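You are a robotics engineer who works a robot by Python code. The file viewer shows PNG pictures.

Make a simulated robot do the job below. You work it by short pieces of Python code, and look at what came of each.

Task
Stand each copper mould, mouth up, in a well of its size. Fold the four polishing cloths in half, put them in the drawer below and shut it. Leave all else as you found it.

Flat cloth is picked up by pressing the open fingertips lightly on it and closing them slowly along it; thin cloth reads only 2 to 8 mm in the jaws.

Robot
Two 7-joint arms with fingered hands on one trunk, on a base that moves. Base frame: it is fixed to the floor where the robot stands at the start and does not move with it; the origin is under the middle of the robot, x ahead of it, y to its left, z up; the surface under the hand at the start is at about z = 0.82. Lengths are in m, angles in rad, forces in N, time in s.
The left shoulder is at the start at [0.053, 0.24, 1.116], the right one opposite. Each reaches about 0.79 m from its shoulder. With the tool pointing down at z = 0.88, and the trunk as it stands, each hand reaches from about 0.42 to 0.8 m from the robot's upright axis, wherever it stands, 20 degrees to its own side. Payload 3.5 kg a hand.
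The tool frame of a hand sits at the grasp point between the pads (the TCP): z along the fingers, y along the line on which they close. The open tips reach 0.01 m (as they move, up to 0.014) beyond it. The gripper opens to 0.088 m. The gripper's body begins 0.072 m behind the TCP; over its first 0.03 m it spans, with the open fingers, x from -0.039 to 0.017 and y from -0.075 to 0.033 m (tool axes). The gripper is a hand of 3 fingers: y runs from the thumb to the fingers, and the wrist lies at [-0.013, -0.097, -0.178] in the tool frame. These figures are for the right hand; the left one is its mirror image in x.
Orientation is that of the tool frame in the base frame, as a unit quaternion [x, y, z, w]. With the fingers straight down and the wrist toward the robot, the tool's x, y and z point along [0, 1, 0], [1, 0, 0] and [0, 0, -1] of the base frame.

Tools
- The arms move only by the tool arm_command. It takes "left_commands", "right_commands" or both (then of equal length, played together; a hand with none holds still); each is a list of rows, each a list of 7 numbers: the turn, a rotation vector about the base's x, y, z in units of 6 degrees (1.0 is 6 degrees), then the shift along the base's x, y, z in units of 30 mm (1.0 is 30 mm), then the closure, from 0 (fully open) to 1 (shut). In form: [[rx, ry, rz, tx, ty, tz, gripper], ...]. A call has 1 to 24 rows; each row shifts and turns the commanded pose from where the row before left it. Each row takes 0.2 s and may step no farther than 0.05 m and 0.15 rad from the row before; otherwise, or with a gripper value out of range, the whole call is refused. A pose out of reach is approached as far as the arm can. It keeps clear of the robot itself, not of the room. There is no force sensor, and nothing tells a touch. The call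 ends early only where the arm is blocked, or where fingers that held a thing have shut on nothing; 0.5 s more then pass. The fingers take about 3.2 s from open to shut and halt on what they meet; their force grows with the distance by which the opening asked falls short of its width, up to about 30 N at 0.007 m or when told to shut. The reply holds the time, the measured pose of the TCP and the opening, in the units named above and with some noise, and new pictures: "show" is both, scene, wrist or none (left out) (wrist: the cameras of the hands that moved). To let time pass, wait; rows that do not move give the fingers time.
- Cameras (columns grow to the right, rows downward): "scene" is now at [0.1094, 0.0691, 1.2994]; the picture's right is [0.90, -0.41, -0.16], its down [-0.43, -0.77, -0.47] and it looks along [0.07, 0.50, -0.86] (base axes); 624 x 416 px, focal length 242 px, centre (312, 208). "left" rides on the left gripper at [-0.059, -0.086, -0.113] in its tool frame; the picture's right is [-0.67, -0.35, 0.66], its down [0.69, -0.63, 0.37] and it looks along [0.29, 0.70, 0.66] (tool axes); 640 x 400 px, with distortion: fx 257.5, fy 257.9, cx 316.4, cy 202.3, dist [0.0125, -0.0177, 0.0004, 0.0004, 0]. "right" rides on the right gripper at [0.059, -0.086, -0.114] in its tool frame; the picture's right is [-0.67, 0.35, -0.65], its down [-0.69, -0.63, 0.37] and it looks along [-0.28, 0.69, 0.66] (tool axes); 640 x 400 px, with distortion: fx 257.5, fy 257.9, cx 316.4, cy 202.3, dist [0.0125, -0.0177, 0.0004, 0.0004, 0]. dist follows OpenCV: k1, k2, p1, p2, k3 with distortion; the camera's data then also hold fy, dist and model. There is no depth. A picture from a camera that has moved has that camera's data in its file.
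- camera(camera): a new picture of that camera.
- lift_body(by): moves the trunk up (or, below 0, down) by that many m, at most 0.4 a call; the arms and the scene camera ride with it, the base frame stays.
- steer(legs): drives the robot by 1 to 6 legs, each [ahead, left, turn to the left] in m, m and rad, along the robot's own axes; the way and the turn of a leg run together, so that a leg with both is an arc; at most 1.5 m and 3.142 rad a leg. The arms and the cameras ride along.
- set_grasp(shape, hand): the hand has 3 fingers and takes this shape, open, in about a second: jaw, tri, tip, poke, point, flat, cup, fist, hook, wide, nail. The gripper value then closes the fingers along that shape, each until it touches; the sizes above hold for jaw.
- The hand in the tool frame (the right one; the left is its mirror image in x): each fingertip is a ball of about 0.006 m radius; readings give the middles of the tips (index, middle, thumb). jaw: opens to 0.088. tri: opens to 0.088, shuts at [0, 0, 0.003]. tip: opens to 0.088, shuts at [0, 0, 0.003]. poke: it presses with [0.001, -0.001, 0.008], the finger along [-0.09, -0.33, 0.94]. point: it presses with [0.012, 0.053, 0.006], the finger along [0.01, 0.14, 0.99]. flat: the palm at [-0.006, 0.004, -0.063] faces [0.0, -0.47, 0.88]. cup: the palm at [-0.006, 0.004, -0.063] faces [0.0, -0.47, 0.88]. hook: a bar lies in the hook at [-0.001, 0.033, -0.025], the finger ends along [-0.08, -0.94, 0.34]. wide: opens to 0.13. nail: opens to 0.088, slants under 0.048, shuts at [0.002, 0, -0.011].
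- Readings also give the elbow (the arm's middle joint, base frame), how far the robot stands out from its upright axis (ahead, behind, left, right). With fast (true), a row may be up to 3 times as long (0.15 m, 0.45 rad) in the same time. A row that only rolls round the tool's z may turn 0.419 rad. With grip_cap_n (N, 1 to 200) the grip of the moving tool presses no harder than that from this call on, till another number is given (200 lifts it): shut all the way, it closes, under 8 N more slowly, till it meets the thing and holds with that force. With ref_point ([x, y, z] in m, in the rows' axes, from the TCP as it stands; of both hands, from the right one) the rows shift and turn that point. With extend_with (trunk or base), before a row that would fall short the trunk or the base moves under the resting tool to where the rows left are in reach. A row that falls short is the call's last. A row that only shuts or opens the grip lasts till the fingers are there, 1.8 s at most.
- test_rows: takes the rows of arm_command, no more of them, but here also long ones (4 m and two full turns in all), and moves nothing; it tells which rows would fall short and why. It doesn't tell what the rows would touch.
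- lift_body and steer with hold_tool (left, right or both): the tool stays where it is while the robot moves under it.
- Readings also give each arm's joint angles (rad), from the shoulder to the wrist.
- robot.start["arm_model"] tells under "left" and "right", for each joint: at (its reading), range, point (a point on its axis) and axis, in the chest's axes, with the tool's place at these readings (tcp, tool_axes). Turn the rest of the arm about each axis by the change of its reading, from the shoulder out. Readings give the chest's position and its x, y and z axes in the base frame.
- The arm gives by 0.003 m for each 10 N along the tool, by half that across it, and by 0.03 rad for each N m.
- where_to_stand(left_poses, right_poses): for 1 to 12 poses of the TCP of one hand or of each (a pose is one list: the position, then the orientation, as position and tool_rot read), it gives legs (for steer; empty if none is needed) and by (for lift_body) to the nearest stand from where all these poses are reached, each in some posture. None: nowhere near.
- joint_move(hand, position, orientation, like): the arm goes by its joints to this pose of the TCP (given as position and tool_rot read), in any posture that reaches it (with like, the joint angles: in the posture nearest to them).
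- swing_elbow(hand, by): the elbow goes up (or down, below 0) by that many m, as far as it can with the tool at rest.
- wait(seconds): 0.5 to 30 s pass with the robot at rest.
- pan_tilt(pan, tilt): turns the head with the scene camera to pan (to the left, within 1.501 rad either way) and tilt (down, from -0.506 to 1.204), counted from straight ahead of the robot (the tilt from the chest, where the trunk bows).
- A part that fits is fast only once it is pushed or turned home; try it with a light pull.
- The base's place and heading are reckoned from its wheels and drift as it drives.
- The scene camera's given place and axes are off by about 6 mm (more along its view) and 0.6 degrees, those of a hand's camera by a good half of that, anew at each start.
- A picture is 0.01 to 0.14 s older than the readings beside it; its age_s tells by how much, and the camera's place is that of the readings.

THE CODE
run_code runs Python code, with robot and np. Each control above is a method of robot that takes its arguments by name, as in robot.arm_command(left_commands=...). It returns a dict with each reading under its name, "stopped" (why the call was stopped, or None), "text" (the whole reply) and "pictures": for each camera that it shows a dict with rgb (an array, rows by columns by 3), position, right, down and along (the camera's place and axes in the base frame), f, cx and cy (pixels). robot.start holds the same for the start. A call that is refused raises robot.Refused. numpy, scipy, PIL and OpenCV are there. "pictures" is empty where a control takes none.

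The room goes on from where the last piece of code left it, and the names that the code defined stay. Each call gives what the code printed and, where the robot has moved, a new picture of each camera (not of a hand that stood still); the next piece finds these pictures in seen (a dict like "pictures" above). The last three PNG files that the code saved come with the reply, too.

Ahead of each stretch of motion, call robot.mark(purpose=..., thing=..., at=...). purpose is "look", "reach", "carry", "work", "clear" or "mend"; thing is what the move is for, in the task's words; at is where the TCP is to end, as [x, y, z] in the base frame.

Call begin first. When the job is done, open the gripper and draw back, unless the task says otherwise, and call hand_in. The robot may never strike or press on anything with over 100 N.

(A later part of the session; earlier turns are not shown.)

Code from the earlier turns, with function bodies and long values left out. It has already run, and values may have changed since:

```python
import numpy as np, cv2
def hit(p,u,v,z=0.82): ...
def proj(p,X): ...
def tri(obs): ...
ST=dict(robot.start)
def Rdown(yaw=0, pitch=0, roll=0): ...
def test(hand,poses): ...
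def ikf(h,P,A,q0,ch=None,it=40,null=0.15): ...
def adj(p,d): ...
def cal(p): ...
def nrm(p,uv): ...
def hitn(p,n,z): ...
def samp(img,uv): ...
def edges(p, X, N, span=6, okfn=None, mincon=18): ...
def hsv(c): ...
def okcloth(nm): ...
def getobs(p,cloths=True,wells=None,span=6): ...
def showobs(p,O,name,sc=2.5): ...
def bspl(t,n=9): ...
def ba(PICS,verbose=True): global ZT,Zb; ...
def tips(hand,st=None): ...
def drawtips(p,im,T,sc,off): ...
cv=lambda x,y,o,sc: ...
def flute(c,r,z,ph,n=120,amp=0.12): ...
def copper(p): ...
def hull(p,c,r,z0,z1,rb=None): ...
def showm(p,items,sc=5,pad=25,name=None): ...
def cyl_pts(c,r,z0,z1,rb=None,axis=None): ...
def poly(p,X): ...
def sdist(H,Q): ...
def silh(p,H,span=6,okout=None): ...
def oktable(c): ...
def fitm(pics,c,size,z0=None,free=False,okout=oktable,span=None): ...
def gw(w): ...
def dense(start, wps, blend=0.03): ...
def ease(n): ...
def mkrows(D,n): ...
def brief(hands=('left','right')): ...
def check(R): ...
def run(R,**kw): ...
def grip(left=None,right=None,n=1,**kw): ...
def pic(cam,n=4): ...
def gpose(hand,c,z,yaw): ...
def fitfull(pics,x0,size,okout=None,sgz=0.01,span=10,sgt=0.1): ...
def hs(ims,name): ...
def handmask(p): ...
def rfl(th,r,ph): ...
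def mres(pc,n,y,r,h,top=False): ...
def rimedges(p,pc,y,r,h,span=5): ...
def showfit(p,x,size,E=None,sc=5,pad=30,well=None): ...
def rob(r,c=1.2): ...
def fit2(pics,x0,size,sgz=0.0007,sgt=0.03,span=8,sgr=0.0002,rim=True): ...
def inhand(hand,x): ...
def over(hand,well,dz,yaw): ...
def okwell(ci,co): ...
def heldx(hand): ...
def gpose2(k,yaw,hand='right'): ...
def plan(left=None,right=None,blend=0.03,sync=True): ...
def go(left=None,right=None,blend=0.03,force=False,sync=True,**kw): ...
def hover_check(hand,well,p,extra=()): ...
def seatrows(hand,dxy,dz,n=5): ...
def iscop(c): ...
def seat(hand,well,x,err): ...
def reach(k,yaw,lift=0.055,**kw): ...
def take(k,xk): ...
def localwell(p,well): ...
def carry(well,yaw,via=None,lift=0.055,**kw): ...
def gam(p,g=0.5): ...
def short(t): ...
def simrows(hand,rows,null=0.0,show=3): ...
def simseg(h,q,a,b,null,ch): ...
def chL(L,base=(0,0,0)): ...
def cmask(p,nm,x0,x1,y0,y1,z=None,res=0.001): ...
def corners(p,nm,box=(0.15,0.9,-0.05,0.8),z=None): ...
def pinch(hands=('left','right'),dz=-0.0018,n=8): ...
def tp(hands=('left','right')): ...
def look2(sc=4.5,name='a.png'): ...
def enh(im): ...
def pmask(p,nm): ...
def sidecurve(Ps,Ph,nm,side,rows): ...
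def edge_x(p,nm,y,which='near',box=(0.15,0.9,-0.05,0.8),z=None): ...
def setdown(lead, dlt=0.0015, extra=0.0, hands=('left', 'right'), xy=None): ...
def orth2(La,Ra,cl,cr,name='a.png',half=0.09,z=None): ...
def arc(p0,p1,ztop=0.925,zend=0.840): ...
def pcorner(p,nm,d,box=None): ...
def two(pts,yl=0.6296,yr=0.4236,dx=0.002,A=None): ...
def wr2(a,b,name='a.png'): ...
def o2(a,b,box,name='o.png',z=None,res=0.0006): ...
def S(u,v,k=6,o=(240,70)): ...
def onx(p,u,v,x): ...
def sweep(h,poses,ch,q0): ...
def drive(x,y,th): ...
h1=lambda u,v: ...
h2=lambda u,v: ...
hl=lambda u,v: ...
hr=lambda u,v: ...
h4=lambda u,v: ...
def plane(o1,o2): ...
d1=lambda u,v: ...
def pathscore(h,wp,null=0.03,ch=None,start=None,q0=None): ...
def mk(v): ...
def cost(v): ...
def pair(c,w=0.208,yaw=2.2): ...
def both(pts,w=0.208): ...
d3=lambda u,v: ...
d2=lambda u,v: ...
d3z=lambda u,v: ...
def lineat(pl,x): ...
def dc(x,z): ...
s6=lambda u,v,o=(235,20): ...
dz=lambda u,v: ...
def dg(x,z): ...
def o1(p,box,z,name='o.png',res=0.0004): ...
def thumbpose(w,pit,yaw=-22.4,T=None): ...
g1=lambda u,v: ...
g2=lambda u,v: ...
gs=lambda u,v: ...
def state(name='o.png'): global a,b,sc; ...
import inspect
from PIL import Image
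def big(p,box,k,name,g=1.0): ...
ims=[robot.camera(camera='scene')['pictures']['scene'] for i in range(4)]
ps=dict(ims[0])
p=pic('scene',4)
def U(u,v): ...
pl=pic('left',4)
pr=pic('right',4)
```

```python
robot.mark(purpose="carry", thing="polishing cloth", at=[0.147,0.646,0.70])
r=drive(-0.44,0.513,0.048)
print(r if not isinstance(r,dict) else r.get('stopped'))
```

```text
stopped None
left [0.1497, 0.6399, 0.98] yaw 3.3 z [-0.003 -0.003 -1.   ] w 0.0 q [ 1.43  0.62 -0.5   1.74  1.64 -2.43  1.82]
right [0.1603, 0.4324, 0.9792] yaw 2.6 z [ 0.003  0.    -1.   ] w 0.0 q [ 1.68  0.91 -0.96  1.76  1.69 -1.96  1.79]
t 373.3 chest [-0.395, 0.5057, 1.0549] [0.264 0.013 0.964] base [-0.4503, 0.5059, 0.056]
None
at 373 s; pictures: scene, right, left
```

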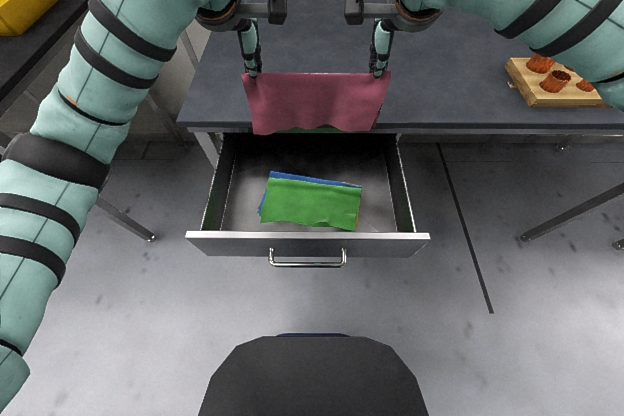

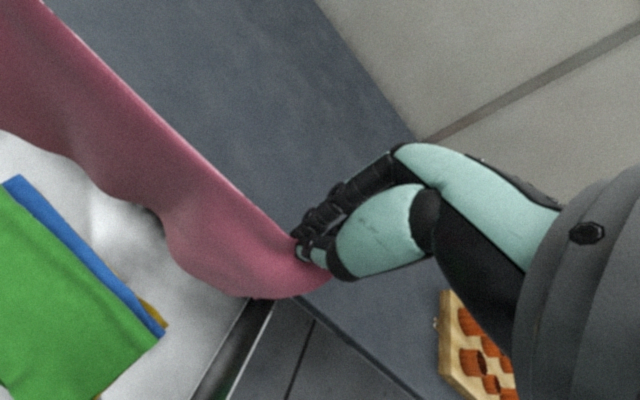

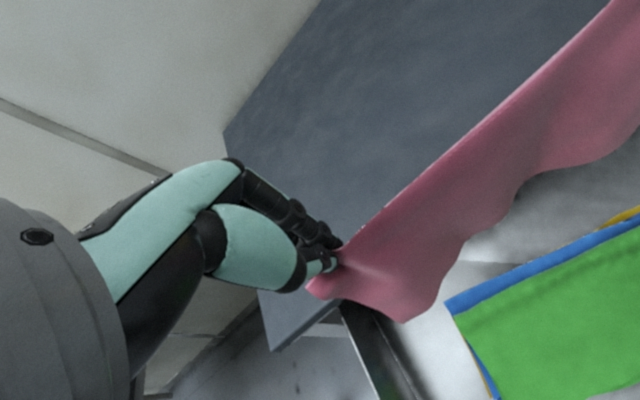

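```python
p=pic('scene',4); pl=pic('left',4); pr=pic('right',4)
big(p,(170,110,450,280),5,'a.png',0.7)
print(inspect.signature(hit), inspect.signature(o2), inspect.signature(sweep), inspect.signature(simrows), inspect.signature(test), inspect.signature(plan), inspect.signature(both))
for n,(u,v,z) in dict(edgeL=(178,122,0.8214),edgeM=(420,124,0.8214),edgeR=(600,125,0.8214),panelL=(187,231.5,0.773),panelR=(429,233.5,0.773),g1=(270,178,0.673),g2=(361,189,0.673),g3=(355,231,0.673),g4=(260,222,0.673)).items():
    print(n,np.round(hit(p,u,v,z),4))
print(dc(0.01,0.8),dc(0.152,0.7))
```

```text
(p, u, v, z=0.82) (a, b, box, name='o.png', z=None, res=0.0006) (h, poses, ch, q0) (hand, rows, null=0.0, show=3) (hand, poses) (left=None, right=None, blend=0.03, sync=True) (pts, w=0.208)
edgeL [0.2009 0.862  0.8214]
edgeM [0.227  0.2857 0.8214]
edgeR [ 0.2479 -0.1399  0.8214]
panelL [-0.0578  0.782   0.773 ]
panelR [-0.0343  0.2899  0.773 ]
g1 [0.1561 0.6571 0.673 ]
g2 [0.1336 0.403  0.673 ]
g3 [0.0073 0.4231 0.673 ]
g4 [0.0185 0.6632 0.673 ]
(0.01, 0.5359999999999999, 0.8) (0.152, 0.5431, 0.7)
at 376 s; pictures: a.png
```

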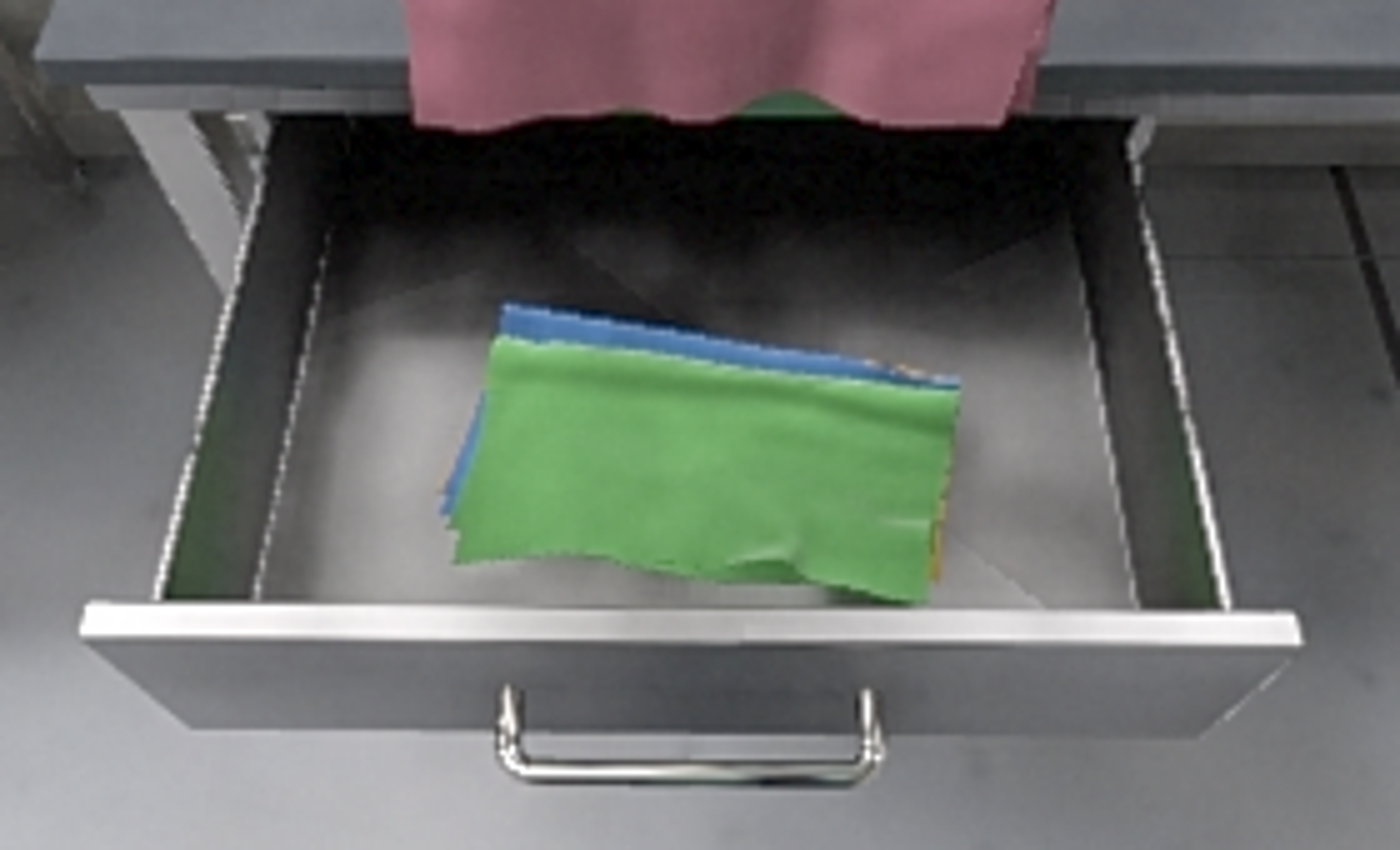

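```python
def d2(x,z): return (x,0.533+0.03*x,z)
pts=[(d2(0.06,0.905),1,-10,.028),(d2(0.018,0.84),-1,-16,.022),(d2(0.018,0.805),-1.5,-16,.014),(d2(0.028,0.787),-2,-15,.011),(d2(0.058,0.776),-2,-13,.015),(d2(0.12,0.728),-2,-6,.02),(d2(0.153,0.704),-2,-1,.012)]
kw=both(pts,w=0.207)
pln=plan(**kw,blend=0.015)
print(type(pln), [ (k,len(v)) for k,v in pln.items()] if isinstance(pln,dict) else len(pln))
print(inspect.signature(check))
try:
    print(check(pln))
except Exception as e: print('e',e)
for h in ('left','right'):
    print(h,[np.round(w[0],3).tolist() for w in kw[h]])
```

```text
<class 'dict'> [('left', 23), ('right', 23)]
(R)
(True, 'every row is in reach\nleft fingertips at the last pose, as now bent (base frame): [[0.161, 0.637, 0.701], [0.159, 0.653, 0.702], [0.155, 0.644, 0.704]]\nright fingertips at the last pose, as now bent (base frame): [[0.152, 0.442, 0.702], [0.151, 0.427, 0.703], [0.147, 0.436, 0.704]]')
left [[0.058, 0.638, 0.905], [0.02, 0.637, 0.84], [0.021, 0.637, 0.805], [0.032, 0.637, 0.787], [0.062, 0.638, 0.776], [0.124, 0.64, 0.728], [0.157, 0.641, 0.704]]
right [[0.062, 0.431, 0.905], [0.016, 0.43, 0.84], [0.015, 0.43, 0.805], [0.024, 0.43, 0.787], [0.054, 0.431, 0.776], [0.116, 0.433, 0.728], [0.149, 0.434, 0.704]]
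at 376 s; pictures: scene
```

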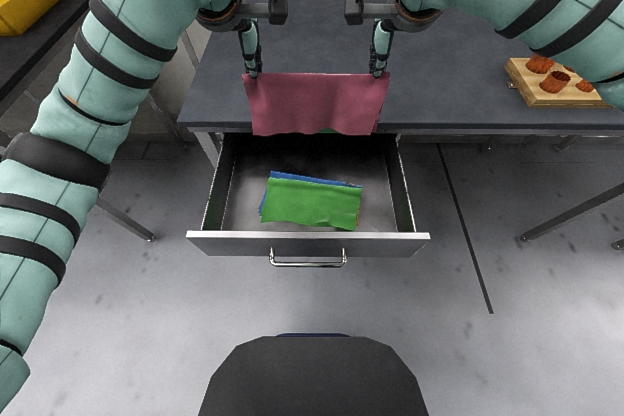

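```python
robot.mark(purpose="carry", thing="polishing cloth", at=[0.157,0.641,0.704])
r=go(**kw,blend=0.015)
p=pic('scene',4); pl=pic('left',4); pr=pic('right',4)
big(p,(220,120,410,250),7,'a.png',0.7)
```

```text
23 rows
left [0.1543, 0.6422, 0.7055] yaw -1.9 z [-0.021  0.002 -1.   ] w 0.0 q [ 0.95  0.51 -0.68  1.57  0.84 -1.57  1.25]
right [0.1474, 0.4358, 0.7053] yaw -1.9 z [-0.016 -0.001 -1.   ] w 0.0 q [ 1.24  0.73 -1.19  1.66  0.99 -1.54  1.84]
t 380.6 chest [-0.3966, 0.5075, 1.055] [0.262 0.015 0.965] base [-0.4502, 0.5056, 0.056]
at 381 s; pictures: scene, right, left, a.png
```

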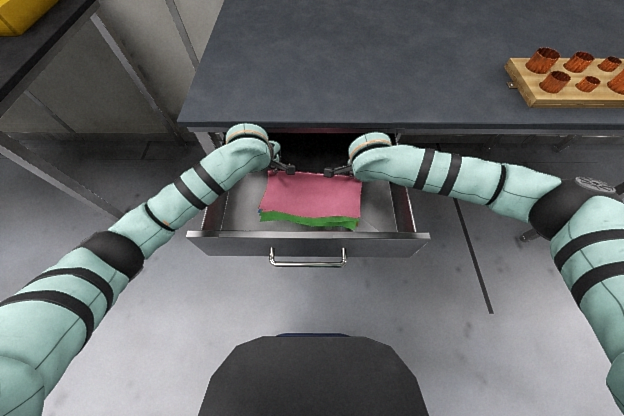

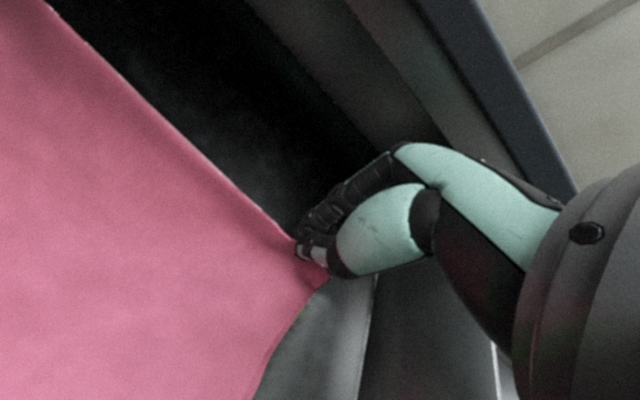

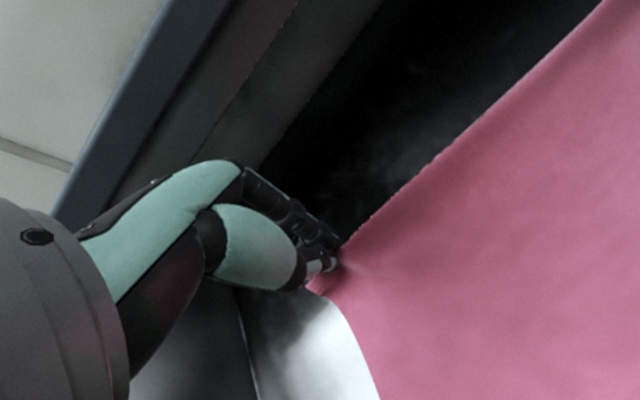

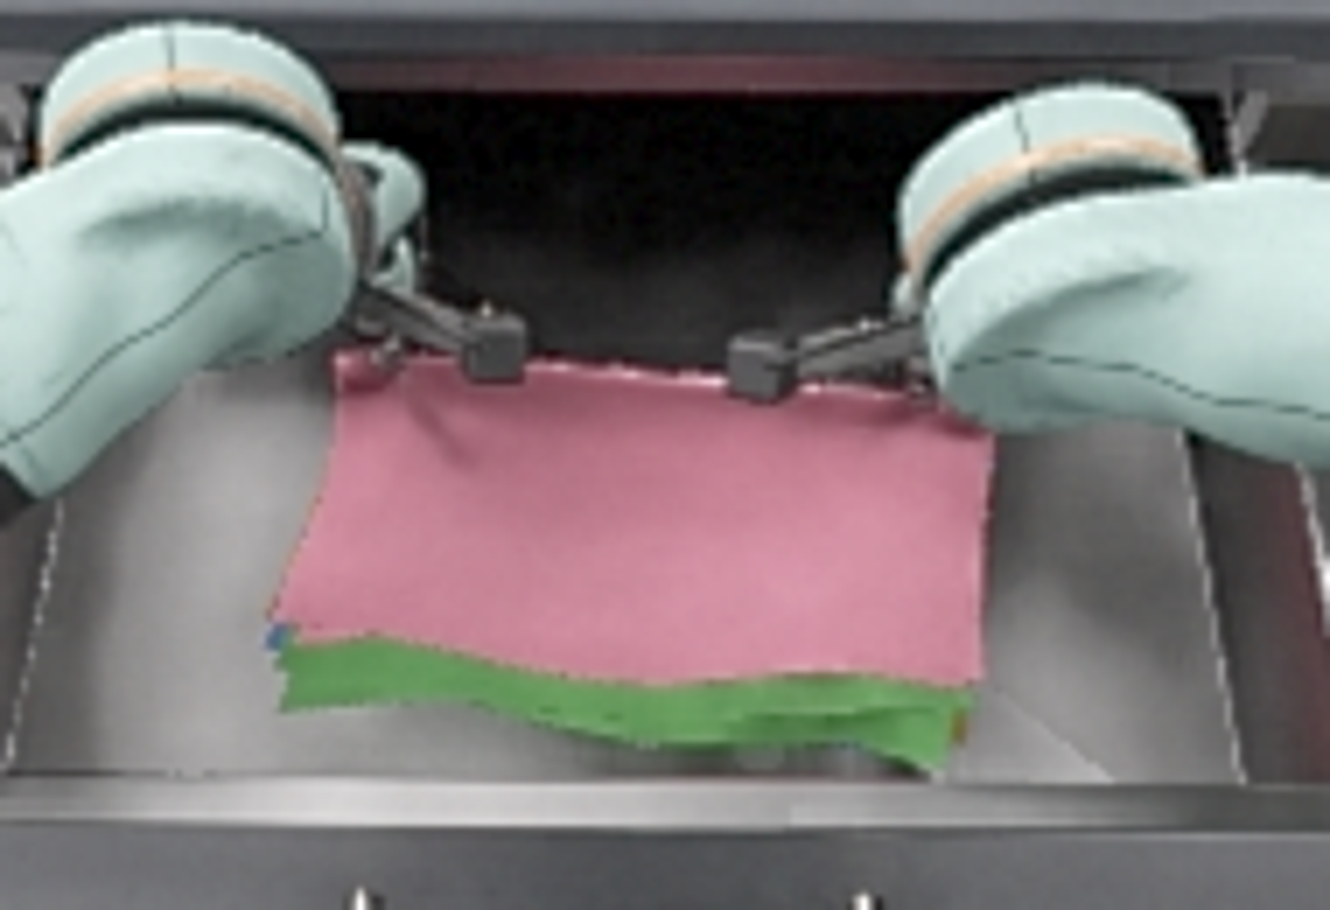

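```python
p=pic('scene',10)
a=p['rgb'].astype(float)
c=a[160:235,250:372]
g=c.mean(2)
lo,hi=np.percentile(g[20:48,25:105],[1,99])
e=((g-lo+10)/(hi-lo+20)*255).clip(0,255).astype(np.uint8)
Image.fromarray(e).resize((122*10,75*10),Image.BICUBIC).save('b.png')
big(p,(250,160,372,235),10,'a.png',0.9)
def U(u,v): return (220+u/7-0.43,120+v/7-0.43)
for n,(u,v) in dict(FL=(268,622),FL2=(300,642),M1=(375,636),M=(640,685),M2=(820,674),FR=(980,687)).items():
    print(n,np.round(hit(p,*U(u,v),0.68),4))
```

```text
FL [0.0532 0.6731 0.68  ]
FL2 [0.0456 0.66   0.68  ]
M1 [0.0497 0.6329 0.68  ]
M [0.0351 0.5345 0.68  ]
M2 [0.0432 0.4694 0.68  ]
FR [0.0412 0.4116 0.68  ]
at 381 s; pictures: b.png, a.png
```

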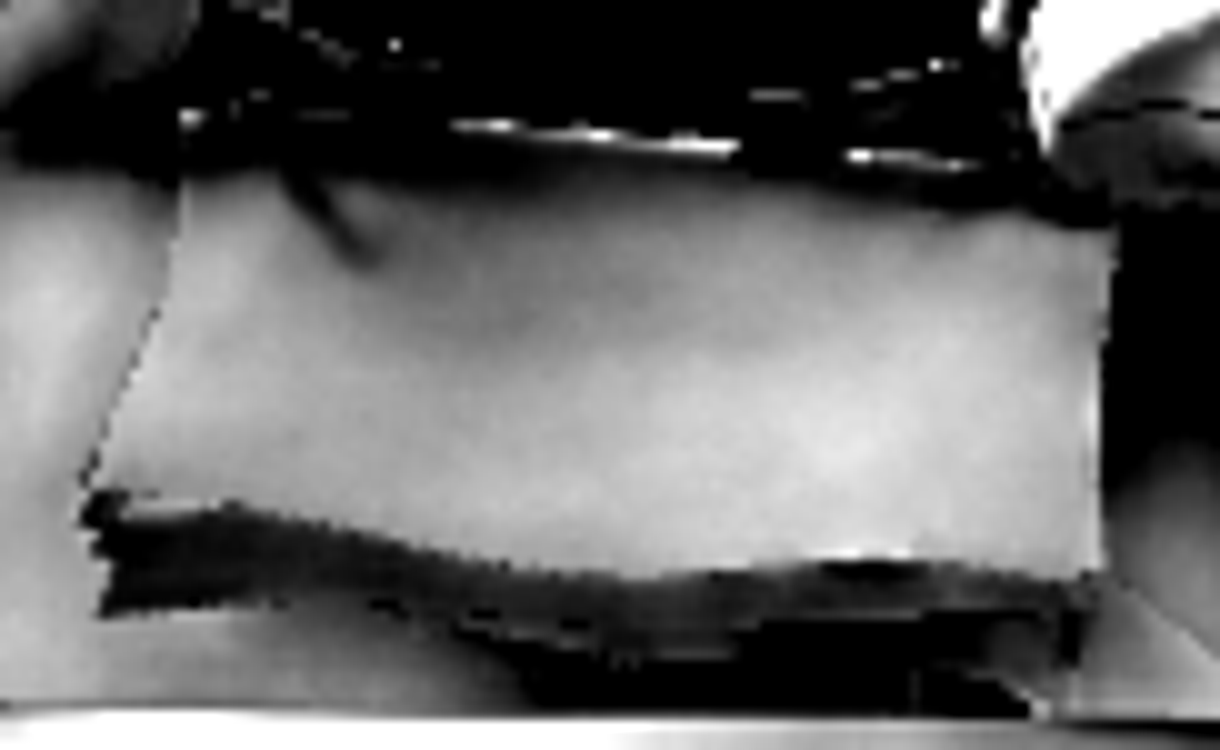

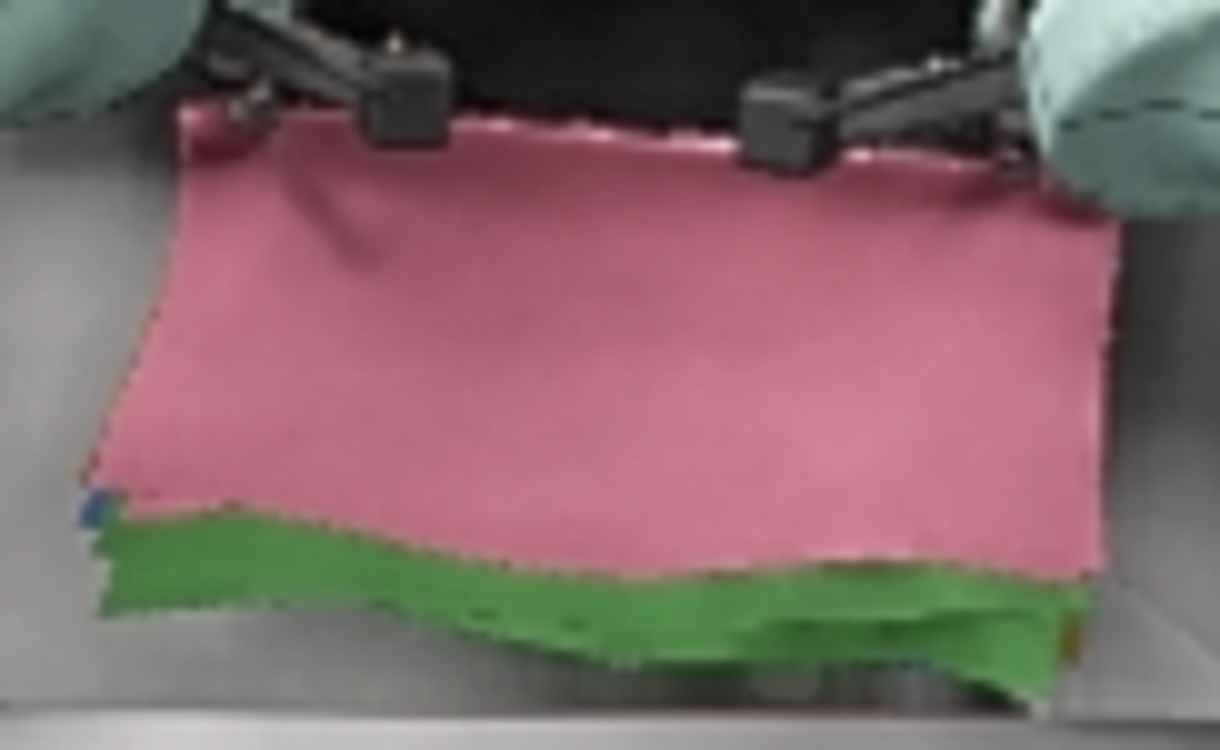

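```python
robot.mark(purpose="clear", thing="polishing cloth", at=[0.09,0.64,0.88])
g=gw(0.03); print(g)
r=grip(left=g,right=g)
r=go(**both([(d2(0.149,0.724),-2,-1,.012),(d2(0.135,0.80),-1,0,.025),(d2(0.09,0.88),1,3,.03)],w=0.207),blend=0.02)
p=pic('scene',8); pl=pic('left',4); pr=pic('right',4)
big(p,(235,150,385,245),8,'a.png',0.8)
```

```text
0.6590909090909091
left width 0.0316 [[-0.0048, 0.0212, 0.0029], [0.0087, 0.0211, 0.0031], [-0.0006, -0.0225, 0.002]]
right width 0.0308 [[0.0053, 0.0214, 0.0029], [-0.0091, 0.0213, 0.0028], [0.001, -0.0224, 0.0022]]
9 rows
left [0.0887, 0.6399, 0.879] yaw 1.2 z [ 0.057 -0.002 -0.998] w 0.0316 q [ 1.06  0.56 -0.49  2.08  1.35 -2.39  1.8 ]
right [0.0921, 0.4324, 0.8802] yaw 0.8 z [ 0.049 -0.001 -0.999] w 0.0307 q [ 1.49  0.95 -1.07  2.12  1.46 -1.96  2.11]
t 384.7 chest [-0.3969, 0.5075, 1.0552] [0.262 0.015 0.965] base [-0.4502, 0.5056, 0.056]
at 385 s; pictures: scene, right, left, a.png
```

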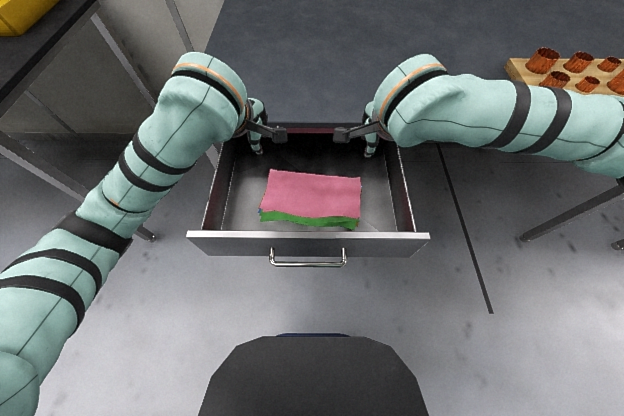

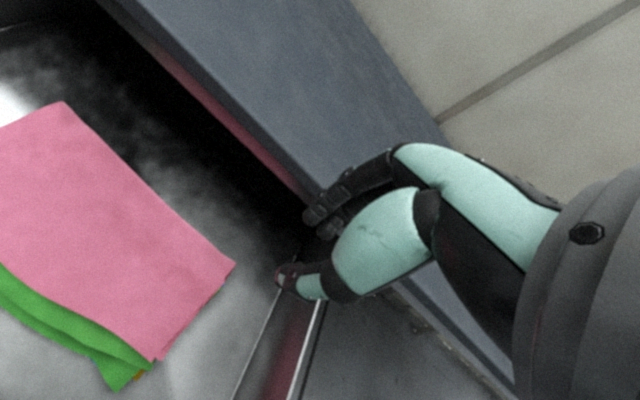

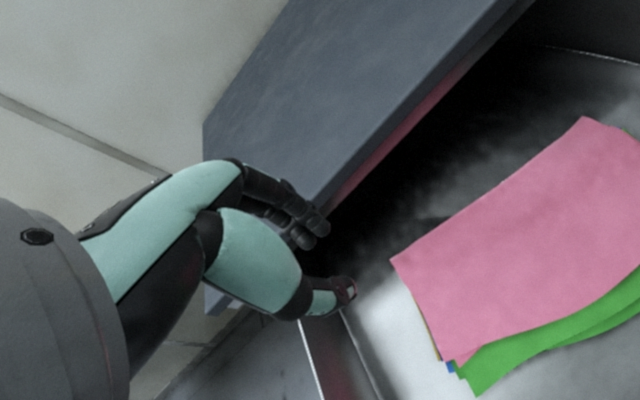

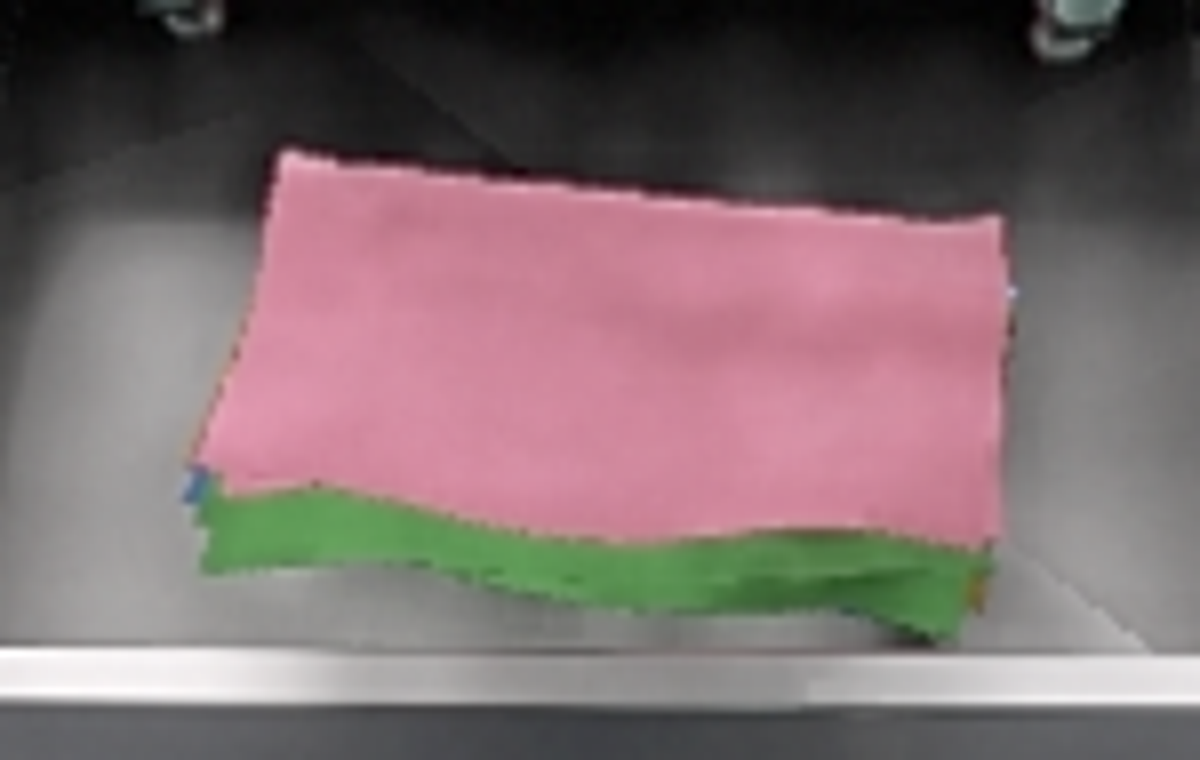

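```python
pl=pic('left',8); pr=pic('right',8)
big(pr,(0,240,240,400),5,'b.png',0.8)
big(pl,(400,240,640,400),5,'c.png',0.8)
def U(u,v): return (235+u/8-0.44,150+v/8-0.44)
print('farL',tri([(p,*U(280,152)),(pl,390,260),(pr,63,101)]))
print('farR',tri([(p,*U(1000,217)),(pl,584,116),(pr,235,265)]))
print('frontR',tri([(p,*U(1000,540)),(pr,161,361)]))
print('frontL',tri([(p,*U(200,465)),(pl,444,361)]))
print('frontL2',tri([(p,*U(225,497)),(pl,460,368)]))
```

```text
farL (array([0.1575, 0.6555, 0.7093]), [array([-0.9,  1. ]), array([ 0.3, -5.3]), array([-3.9, -1. ])])
farR (array([0.1628, 0.4112, 0.6801]), [array([-1.5,  1.9]), array([-0.1, -4.2]), array([ 1.9, -0.7])])
frontR (array([0.0404, 0.4153, 0.6839]), [array([-1.2,  0.2]), array([3. , 1.2])])
frontL (array([0.0437, 0.666 , 0.7038]), [array([-1.3, -0.3]), array([ 3.4, -1.4])])
frontL2 (array([0.0341, 0.6574, 0.7013]), [array([-1.4, -0.3]), array([ 3.6, -1.7])])
at 385 s; pictures: b.png, c.png
```

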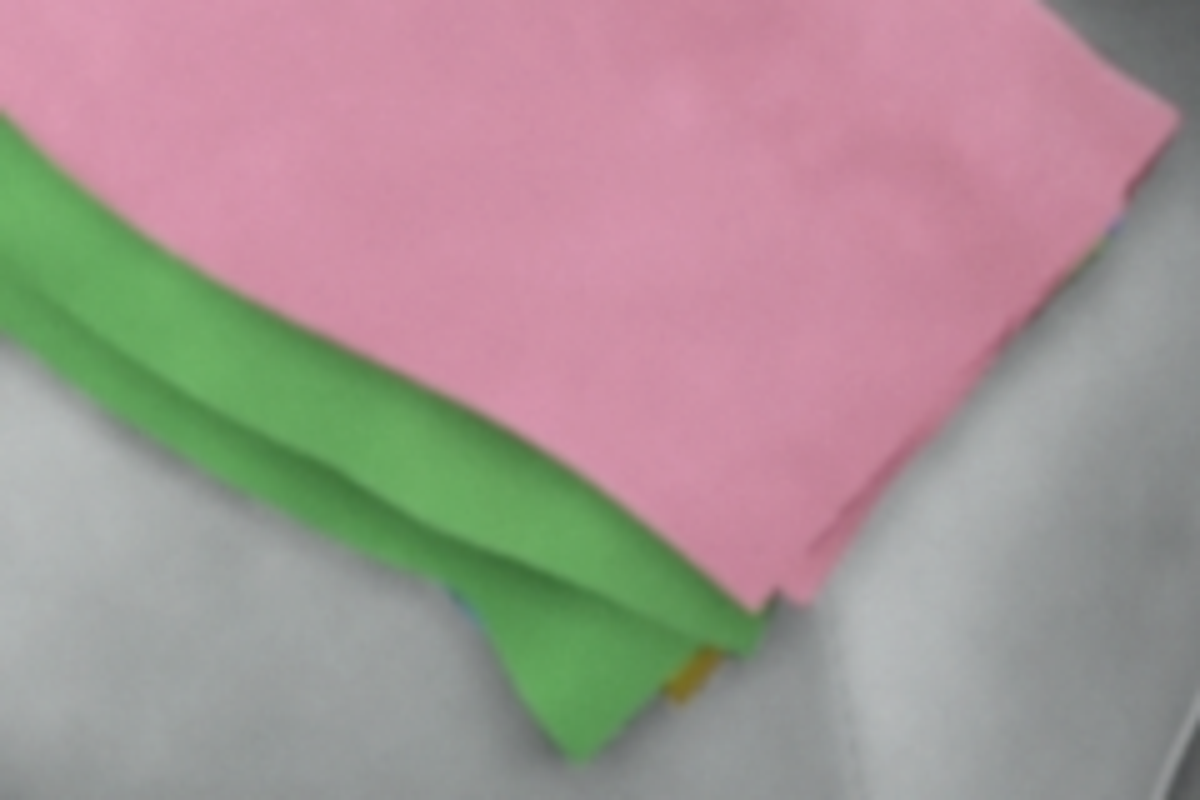

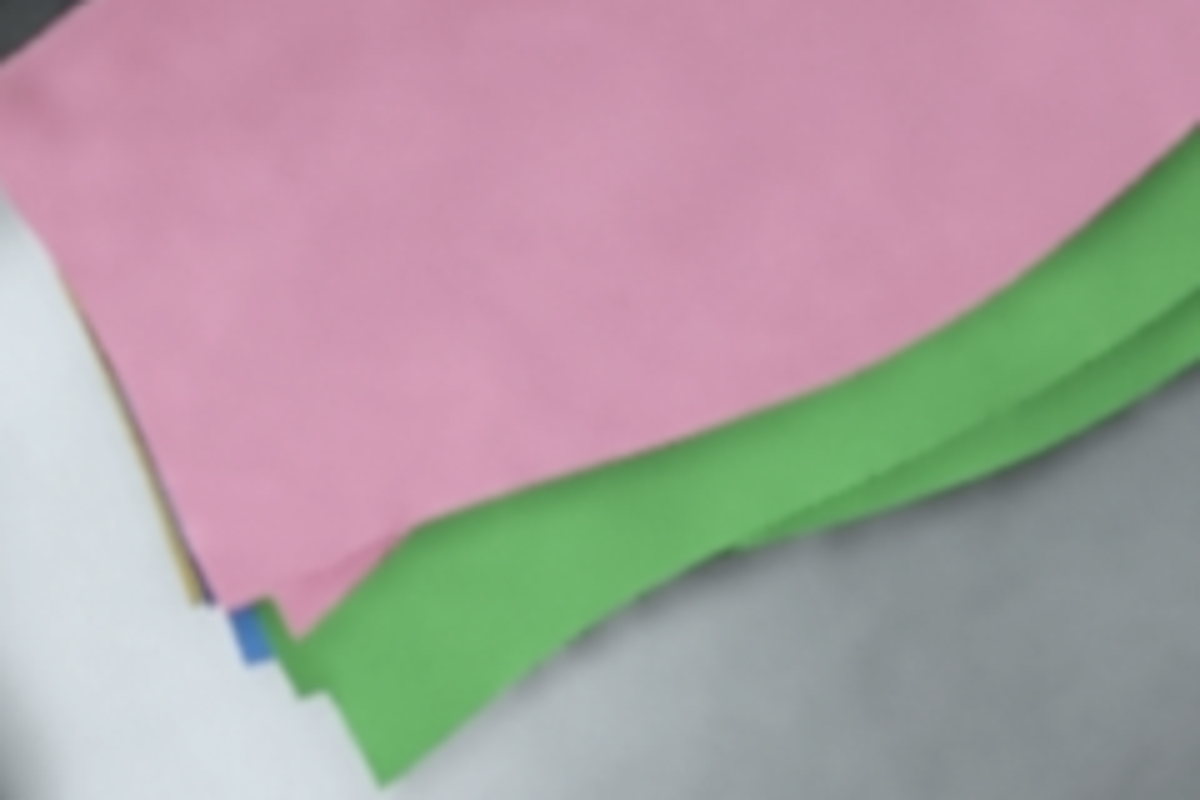

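```python
def Rr(u,v): return (0+u/5-0.4,240+v/5-0.4)
def Rl(u,v): return (400+u/5-0.4,240+v/5-0.4)
for n,(u,v,z) in dict(gtop=(750,660,0.675),gbot=(580,765,0.666),yel=(680,705,0.663),ptop=(752,612,0.682),pbot=(808,607,0.678),gmidtop=(330,465,0.678),gmidbot=(300,520,0.667),gm2top=(30,285,0.675),gm2bot=(0,335,0.667)).items():
    print(n,np.round(hit(pr,*Rr(u,v),z),4))
for n,(u,v,z) in dict(gA=(382,788,0.668),gB=(300,698,0.668),ptop=(222,610,0.68),pbot=(298,642,0.678),blue=(248,665,0.665)).items():
    print(n,np.round(hit(pl,*Rl(u,v),z),4))
print('gbot',tri([(p,*U(945,642)),(pr,*Rr(580,765))]))
print('gtop',tri([(p,*U(990,572)),(pr,*Rr(750,660))]))
print('gA',tri([(p,*U(203,573)),(pl,*Rl(382,788))]))
o2(pl,pr,(-0.04,0.2,0.38,0.70),'o.png',0.672,0.0003)
```

```text
gtop [0.0301 0.419  0.675 ]
gbot [0.0066 0.4304 0.666 ]
yel [0.0205 0.4219 0.663 ]
ptop [0.0353 0.4256 0.682 ]
pbot [0.0408 0.4167 0.678 ]
gmidtop [0.022  0.4957 0.678 ]
gmidbot [0.0147 0.4929 0.667 ]
gm2top [0.0199 0.5471 0.675 ]
gm2bot [0.013  0.5455 0.667 ]
gA [0.0142 0.6724 0.668 ]
gB [0.0313 0.6767 0.668 ]
ptop [0.0476 0.6772 0.68  ]
pbot [0.0377 0.6682 0.678 ]
blue [0.0401 0.6833 0.665 ]
gbot (array([0.0064, 0.4315, 0.6803]), [array([-0.6,  0.1]), array([1.7, 0.8])])
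gtop (array([0.0297, 0.4182, 0.6828]), [array([-1. ,  0.2]), array([2.6, 1.1])])
gA (array([0.0128, 0.6626, 0.6906]), [array([-1.3, -0.3]), array([ 3.5, -1.5])])
at 385 s; pictures: none, as the robot has not moved
```

```python
big(pr,(0,0,640,400),2,'b.png',0.6)
big(pl,(0,0,640,400),2,'c.png',0.6)
big(p,(170,215,450,280),5,'a.png',0.8)
def trial(y,z,yaw,pitch,x0,x1):
    A=Rdown(yaw,pitch)
    wp=[((-0.06,0.65,0.86),Rdown(yaw,pitch*0.6),1,0.035),((x0-0.015,y,0.80),A,1,0.03),((x0-0.015,y,z+0.01),A,1,0.025),((x0,y,z),A,1,0.02),((x1,y+0.045*(x1-x0),z),A,1,0.02)]
    R=plan(left=wp,blend=0.02)
    ok,txt=check(R)
    print(y,z,yaw,pitch,ok,txt[:400].replace('\n',' | '))
trial(0.645,0.71,0,55,-0.08,0.21)
trial(0.645,0.71,-10,50,-0.08,0.21)
trial(0.57,0.711,-20,45,-0.115,0.17)
trial(0.535,0.711,2.3,40,-0.115,0.17)
trial(0.56,0.745,-15,55,-0.08,0.21)
```

```text
0.645 0.71 0 55 False left hand would fall short: row 2, 3, 4, 5, 6, 7 (row 2: joint 4 at its end (1 is at the shoulder); short by 0.041 m and 0.14 rad; another posture of the arm reaches the last pose; with extend_with the robot looks for a place from which the rows are in reach) | left fingertips at the last pose, as now bent (base frame): [[0.224, 0.653, 0.726], [0.224, 0.667, 0.726], [0.199, 0.658, 0.691]]
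0.645 0.71 -10 50 False left hand would fall short: row 2, 3, 4, 5, 6, 7 (row 2: joint 4 at its end (1 is at the shoulder); short by 0.04 m and 0.14 rad; another posture of the arm reaches the last pose; with extend_with the robot looks for a place from which the rows are in reach) | left fingertips at the last pose, as now bent (base frame): [[0.224, 0.65, 0.725], [0.226, 0.664, 0.725], [0.197, 0.66, 0.693]]
0.57 0.711 -20 45 False left hand would fall short: row 2, 3, 4, 5, 6, 7, 8 (row 2: joint 4 at its end (1 is at the shoulder); short by 0.033 m and 0.122 rad; another posture of the arm reaches the last pose; with extend_with the robot looks for a place from which the rows are in reach) | left fingertips at the last pose, as now bent (base frame): [[0.184, 0.572, 0.724], [0.189, 0.586, 0.724], [0.157, 0.588, 0.695]]
0.535 0.711 2.3 40 False left hand would fall short: row 2, 3, 4, 5, 6, 7 (row 2: joint 4 at its end (1 is at the shoulder); short by 0.03 m and 0.07 rad; another posture of the arm reaches the last pose; with extend_with the robot looks for a place from which the rows are in reach) | left fingertips at the last pose, as now bent (base frame): [[0.187, 0.543, 0.723], [0.187, 0.557, 0.723], [0.154, 0.547, 0.696]]
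0.56 0.745 -15 55 False left hand would fall short: row 2, 3, 4, 5, 6, 7 (row 2: joint 4 at its end (1 is at the shoulder); short by 0.03 m and 0.122 rad; another posture of the arm reaches the last pose; with extend_with the robot looks for a place from which the rows are in reach) | left fingertips at the last pose, as now bent (base frame): [[0.222, 0.565, 0.761], [0.225, 0.578, 0.761], [0.199, 0.576, 0.726]]
at 385 s; pictures: scene, b.png, c.png, a.png
```

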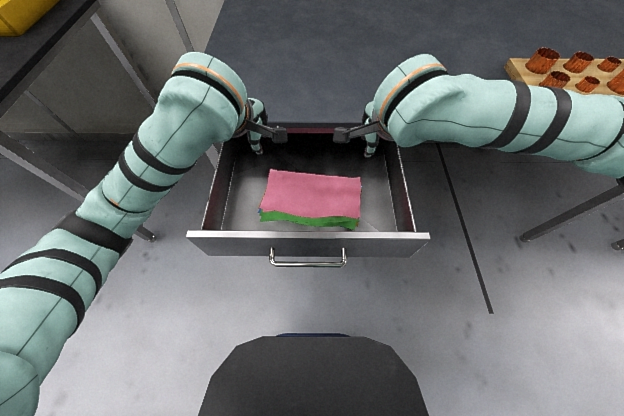

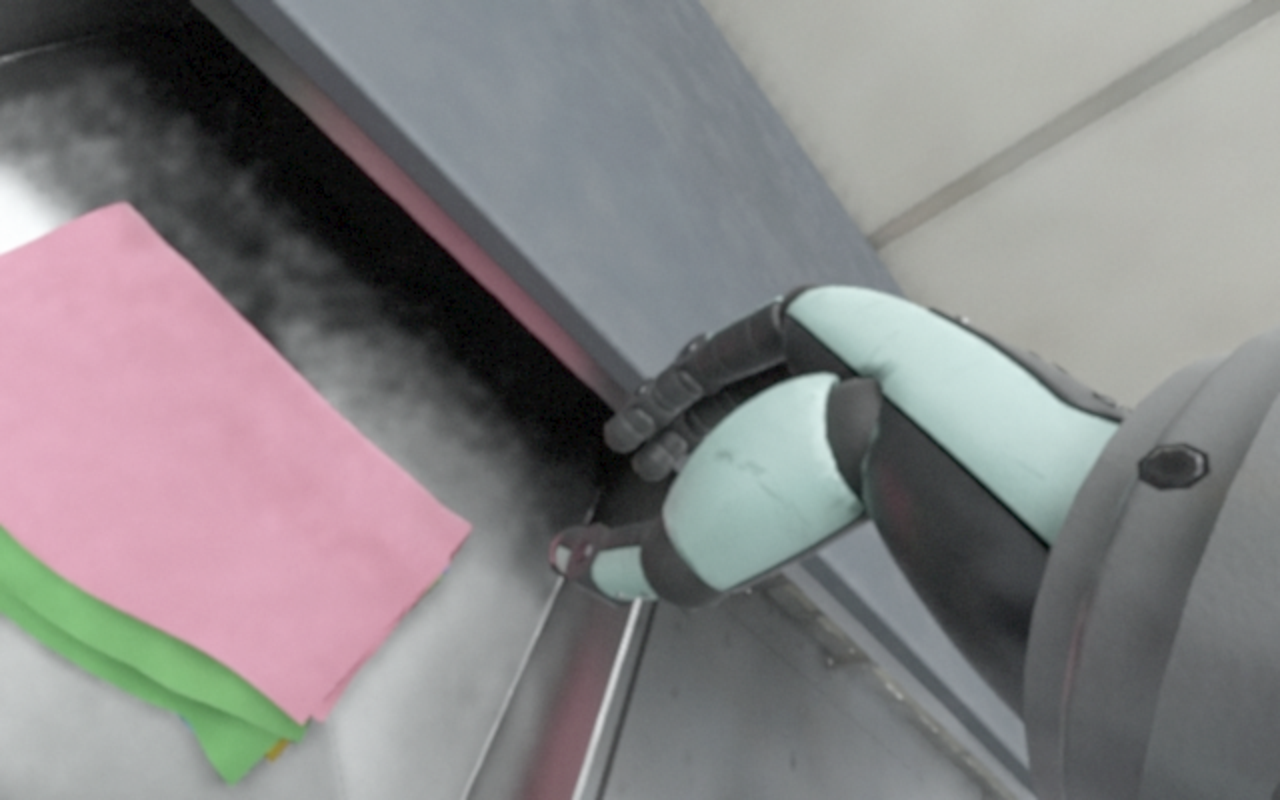

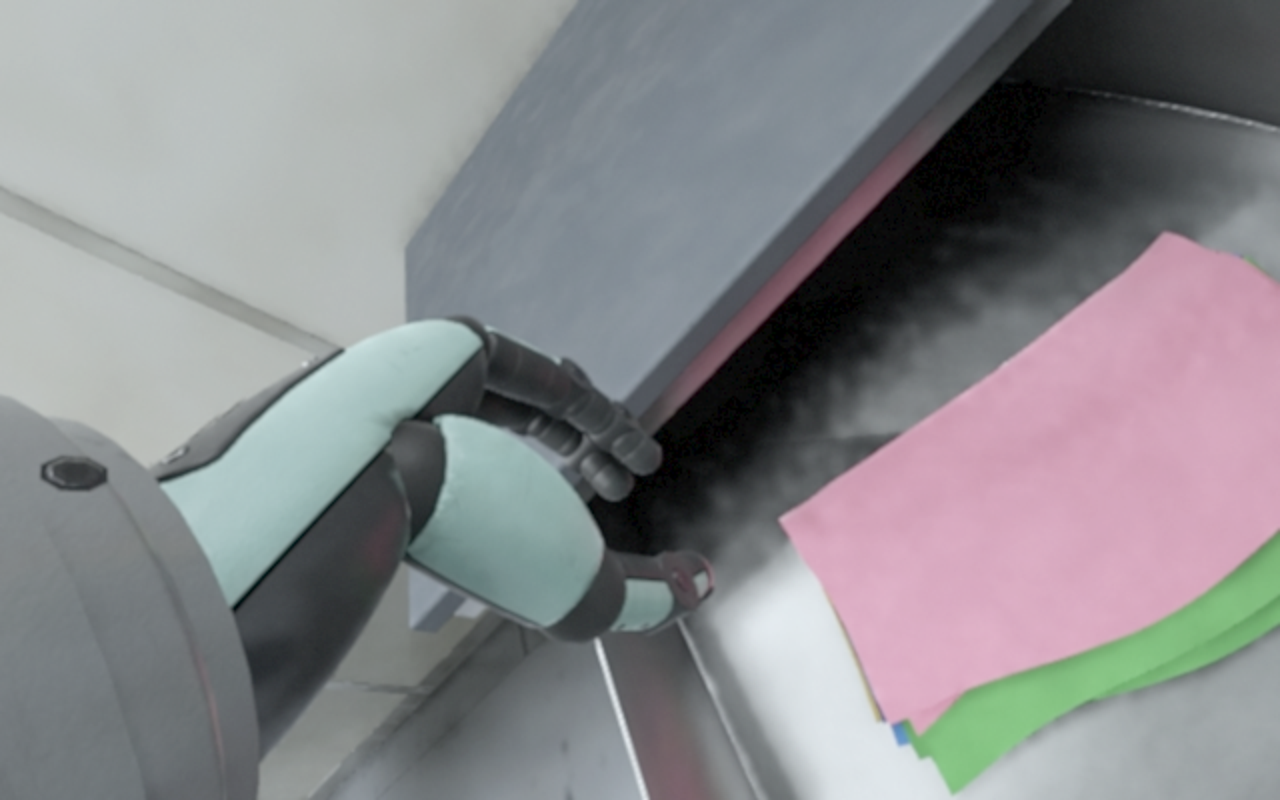

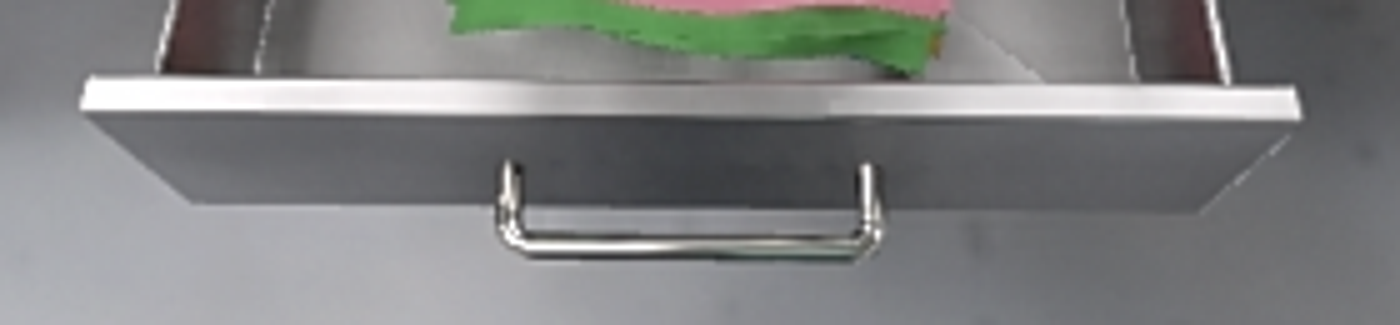

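```python
from scipy.spatial.transform import Rotation as Rot
for n,(pp,u,v) in dict(r1=(pr,272/2,0),r2=(pr,640/2,372/2),l1=(pl,995/2,0),l2=(pl,625/2,398/2)).items():
    print(n,np.round(hit(pp,u,v,0.8214),4))
def U(u,v): return (170+u/5-0.4,215+v/5-0.4)
for n,(u,v,z) in dict(bar=(690,246,0.711),barL=(505,225,0.711),barR=(878,228,0.711),pfL=(81,108,0.773),pfR=(1302,119,0.773),pbL=(192,203,0.648),pbR=(1198,212,0.648),postL=(512,163,0.711),postR=(866,168,0.711)).items():
    print(n,np.round(hit(p,*U(u,v),z),4))
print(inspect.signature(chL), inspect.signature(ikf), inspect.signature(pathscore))
print(type(ST), list(ST.keys()) if isinstance(ST,dict) else '')
A=Rdown(2.6,40)
def pose(pos,A): 
    M=A if isinstance(A,np.ndarray) else A.as_matrix()
    return list(map(float,pos))+Rot.from_matrix(M).as_quat().tolist()
ps=[pose((-0.09,0.56,0.82),Rdown(2.6,30)),pose((-0.125,0.535,0.735),A),pose((-0.10,0.534,0.711),A),pose((0.05,0.54,0.711),A),pose((0.185,0.546,0.711),A)]
w=robot.where_to_stand(left_poses=ps)
print(w['text'][:600])
```

```text
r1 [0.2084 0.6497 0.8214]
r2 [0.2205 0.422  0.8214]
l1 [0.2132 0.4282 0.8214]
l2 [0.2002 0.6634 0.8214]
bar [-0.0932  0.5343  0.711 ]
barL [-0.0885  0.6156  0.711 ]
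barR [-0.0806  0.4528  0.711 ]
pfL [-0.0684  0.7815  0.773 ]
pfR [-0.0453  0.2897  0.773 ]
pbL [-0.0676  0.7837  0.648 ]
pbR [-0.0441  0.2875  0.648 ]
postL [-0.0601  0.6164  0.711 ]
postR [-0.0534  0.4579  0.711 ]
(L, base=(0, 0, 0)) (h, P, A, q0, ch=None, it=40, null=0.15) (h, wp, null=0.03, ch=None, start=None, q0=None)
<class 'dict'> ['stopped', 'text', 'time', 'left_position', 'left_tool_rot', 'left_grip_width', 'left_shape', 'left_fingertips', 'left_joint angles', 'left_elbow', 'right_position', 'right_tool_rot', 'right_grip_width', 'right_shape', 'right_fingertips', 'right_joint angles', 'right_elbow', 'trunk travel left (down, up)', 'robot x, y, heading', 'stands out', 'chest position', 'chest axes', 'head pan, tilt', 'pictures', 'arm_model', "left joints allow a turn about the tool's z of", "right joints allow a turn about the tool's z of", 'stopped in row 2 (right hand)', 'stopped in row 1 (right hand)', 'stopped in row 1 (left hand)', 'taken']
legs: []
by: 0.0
at 385 s; pictures: scene
```

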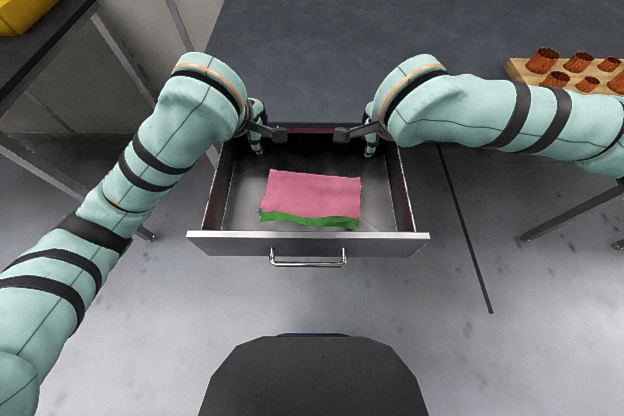

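```python
bar=np.array([-0.097,0.534,0.711]); dvec=np.array([np.cos(0.045),np.sin(0.045),0])
def Mat(A): return A if isinstance(A,np.ndarray) else A.as_matrix()
def trial(yaw,pitch,y,via):
    A=Rdown(yaw,pitch); z=Mat(A)[:,2]
    b=bar+np.array([-(y-0.534)*0.045,y-0.534,0])
    t=b+0.006*z
    wp=via+[(tuple(b-0.04*z),A,None,0.025),(tuple(t),A,None,0.015)]
    R=plan(left=wp+[(tuple(t+0.28*dvec),A,None,0.035)],blend=0.02)
    ok,txt=check(R)
    print(yaw,pitch,y,len(R['left']),ok,txt[:260].replace('\n',' | '))
    return wp
for pitch in (40,25):
  for y in (0.534,0.50):
    trial(2.6,pitch,y,[((0.0,y+0.02,0.825),Rdown(2.6,pitch*0.4),None,0.04),((-0.095,y,0.805),Rdown(2.6,pitch*0.8),None,0.035)])
```

```text
2.6 40 0.534 21 True every row is in reach | left fingertips at the last pose, as now bent (base frame): [[0.205, 0.542, 0.718], [0.204, 0.556, 0.718], [0.171, 0.546, 0.691]]
2.6 40 0.5 22 True every row is in reach | left fingertips at the last pose, as now bent (base frame): [[0.206, 0.508, 0.718], [0.206, 0.522, 0.718], [0.172, 0.512, 0.691]]
2.6 25 0.534 21 True every row is in reach | left fingertips at the last pose, as now bent (base frame): [[0.205, 0.542, 0.712], [0.205, 0.556, 0.712], [0.166, 0.546, 0.695]]
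2.6 25 0.5 21 True every row is in reach | left fingertips at the last pose, as now bent (base frame): [[0.207, 0.509, 0.712], [0.206, 0.523, 0.712], [0.167, 0.512, 0.695]]
at 385 s; pictures: scene
```

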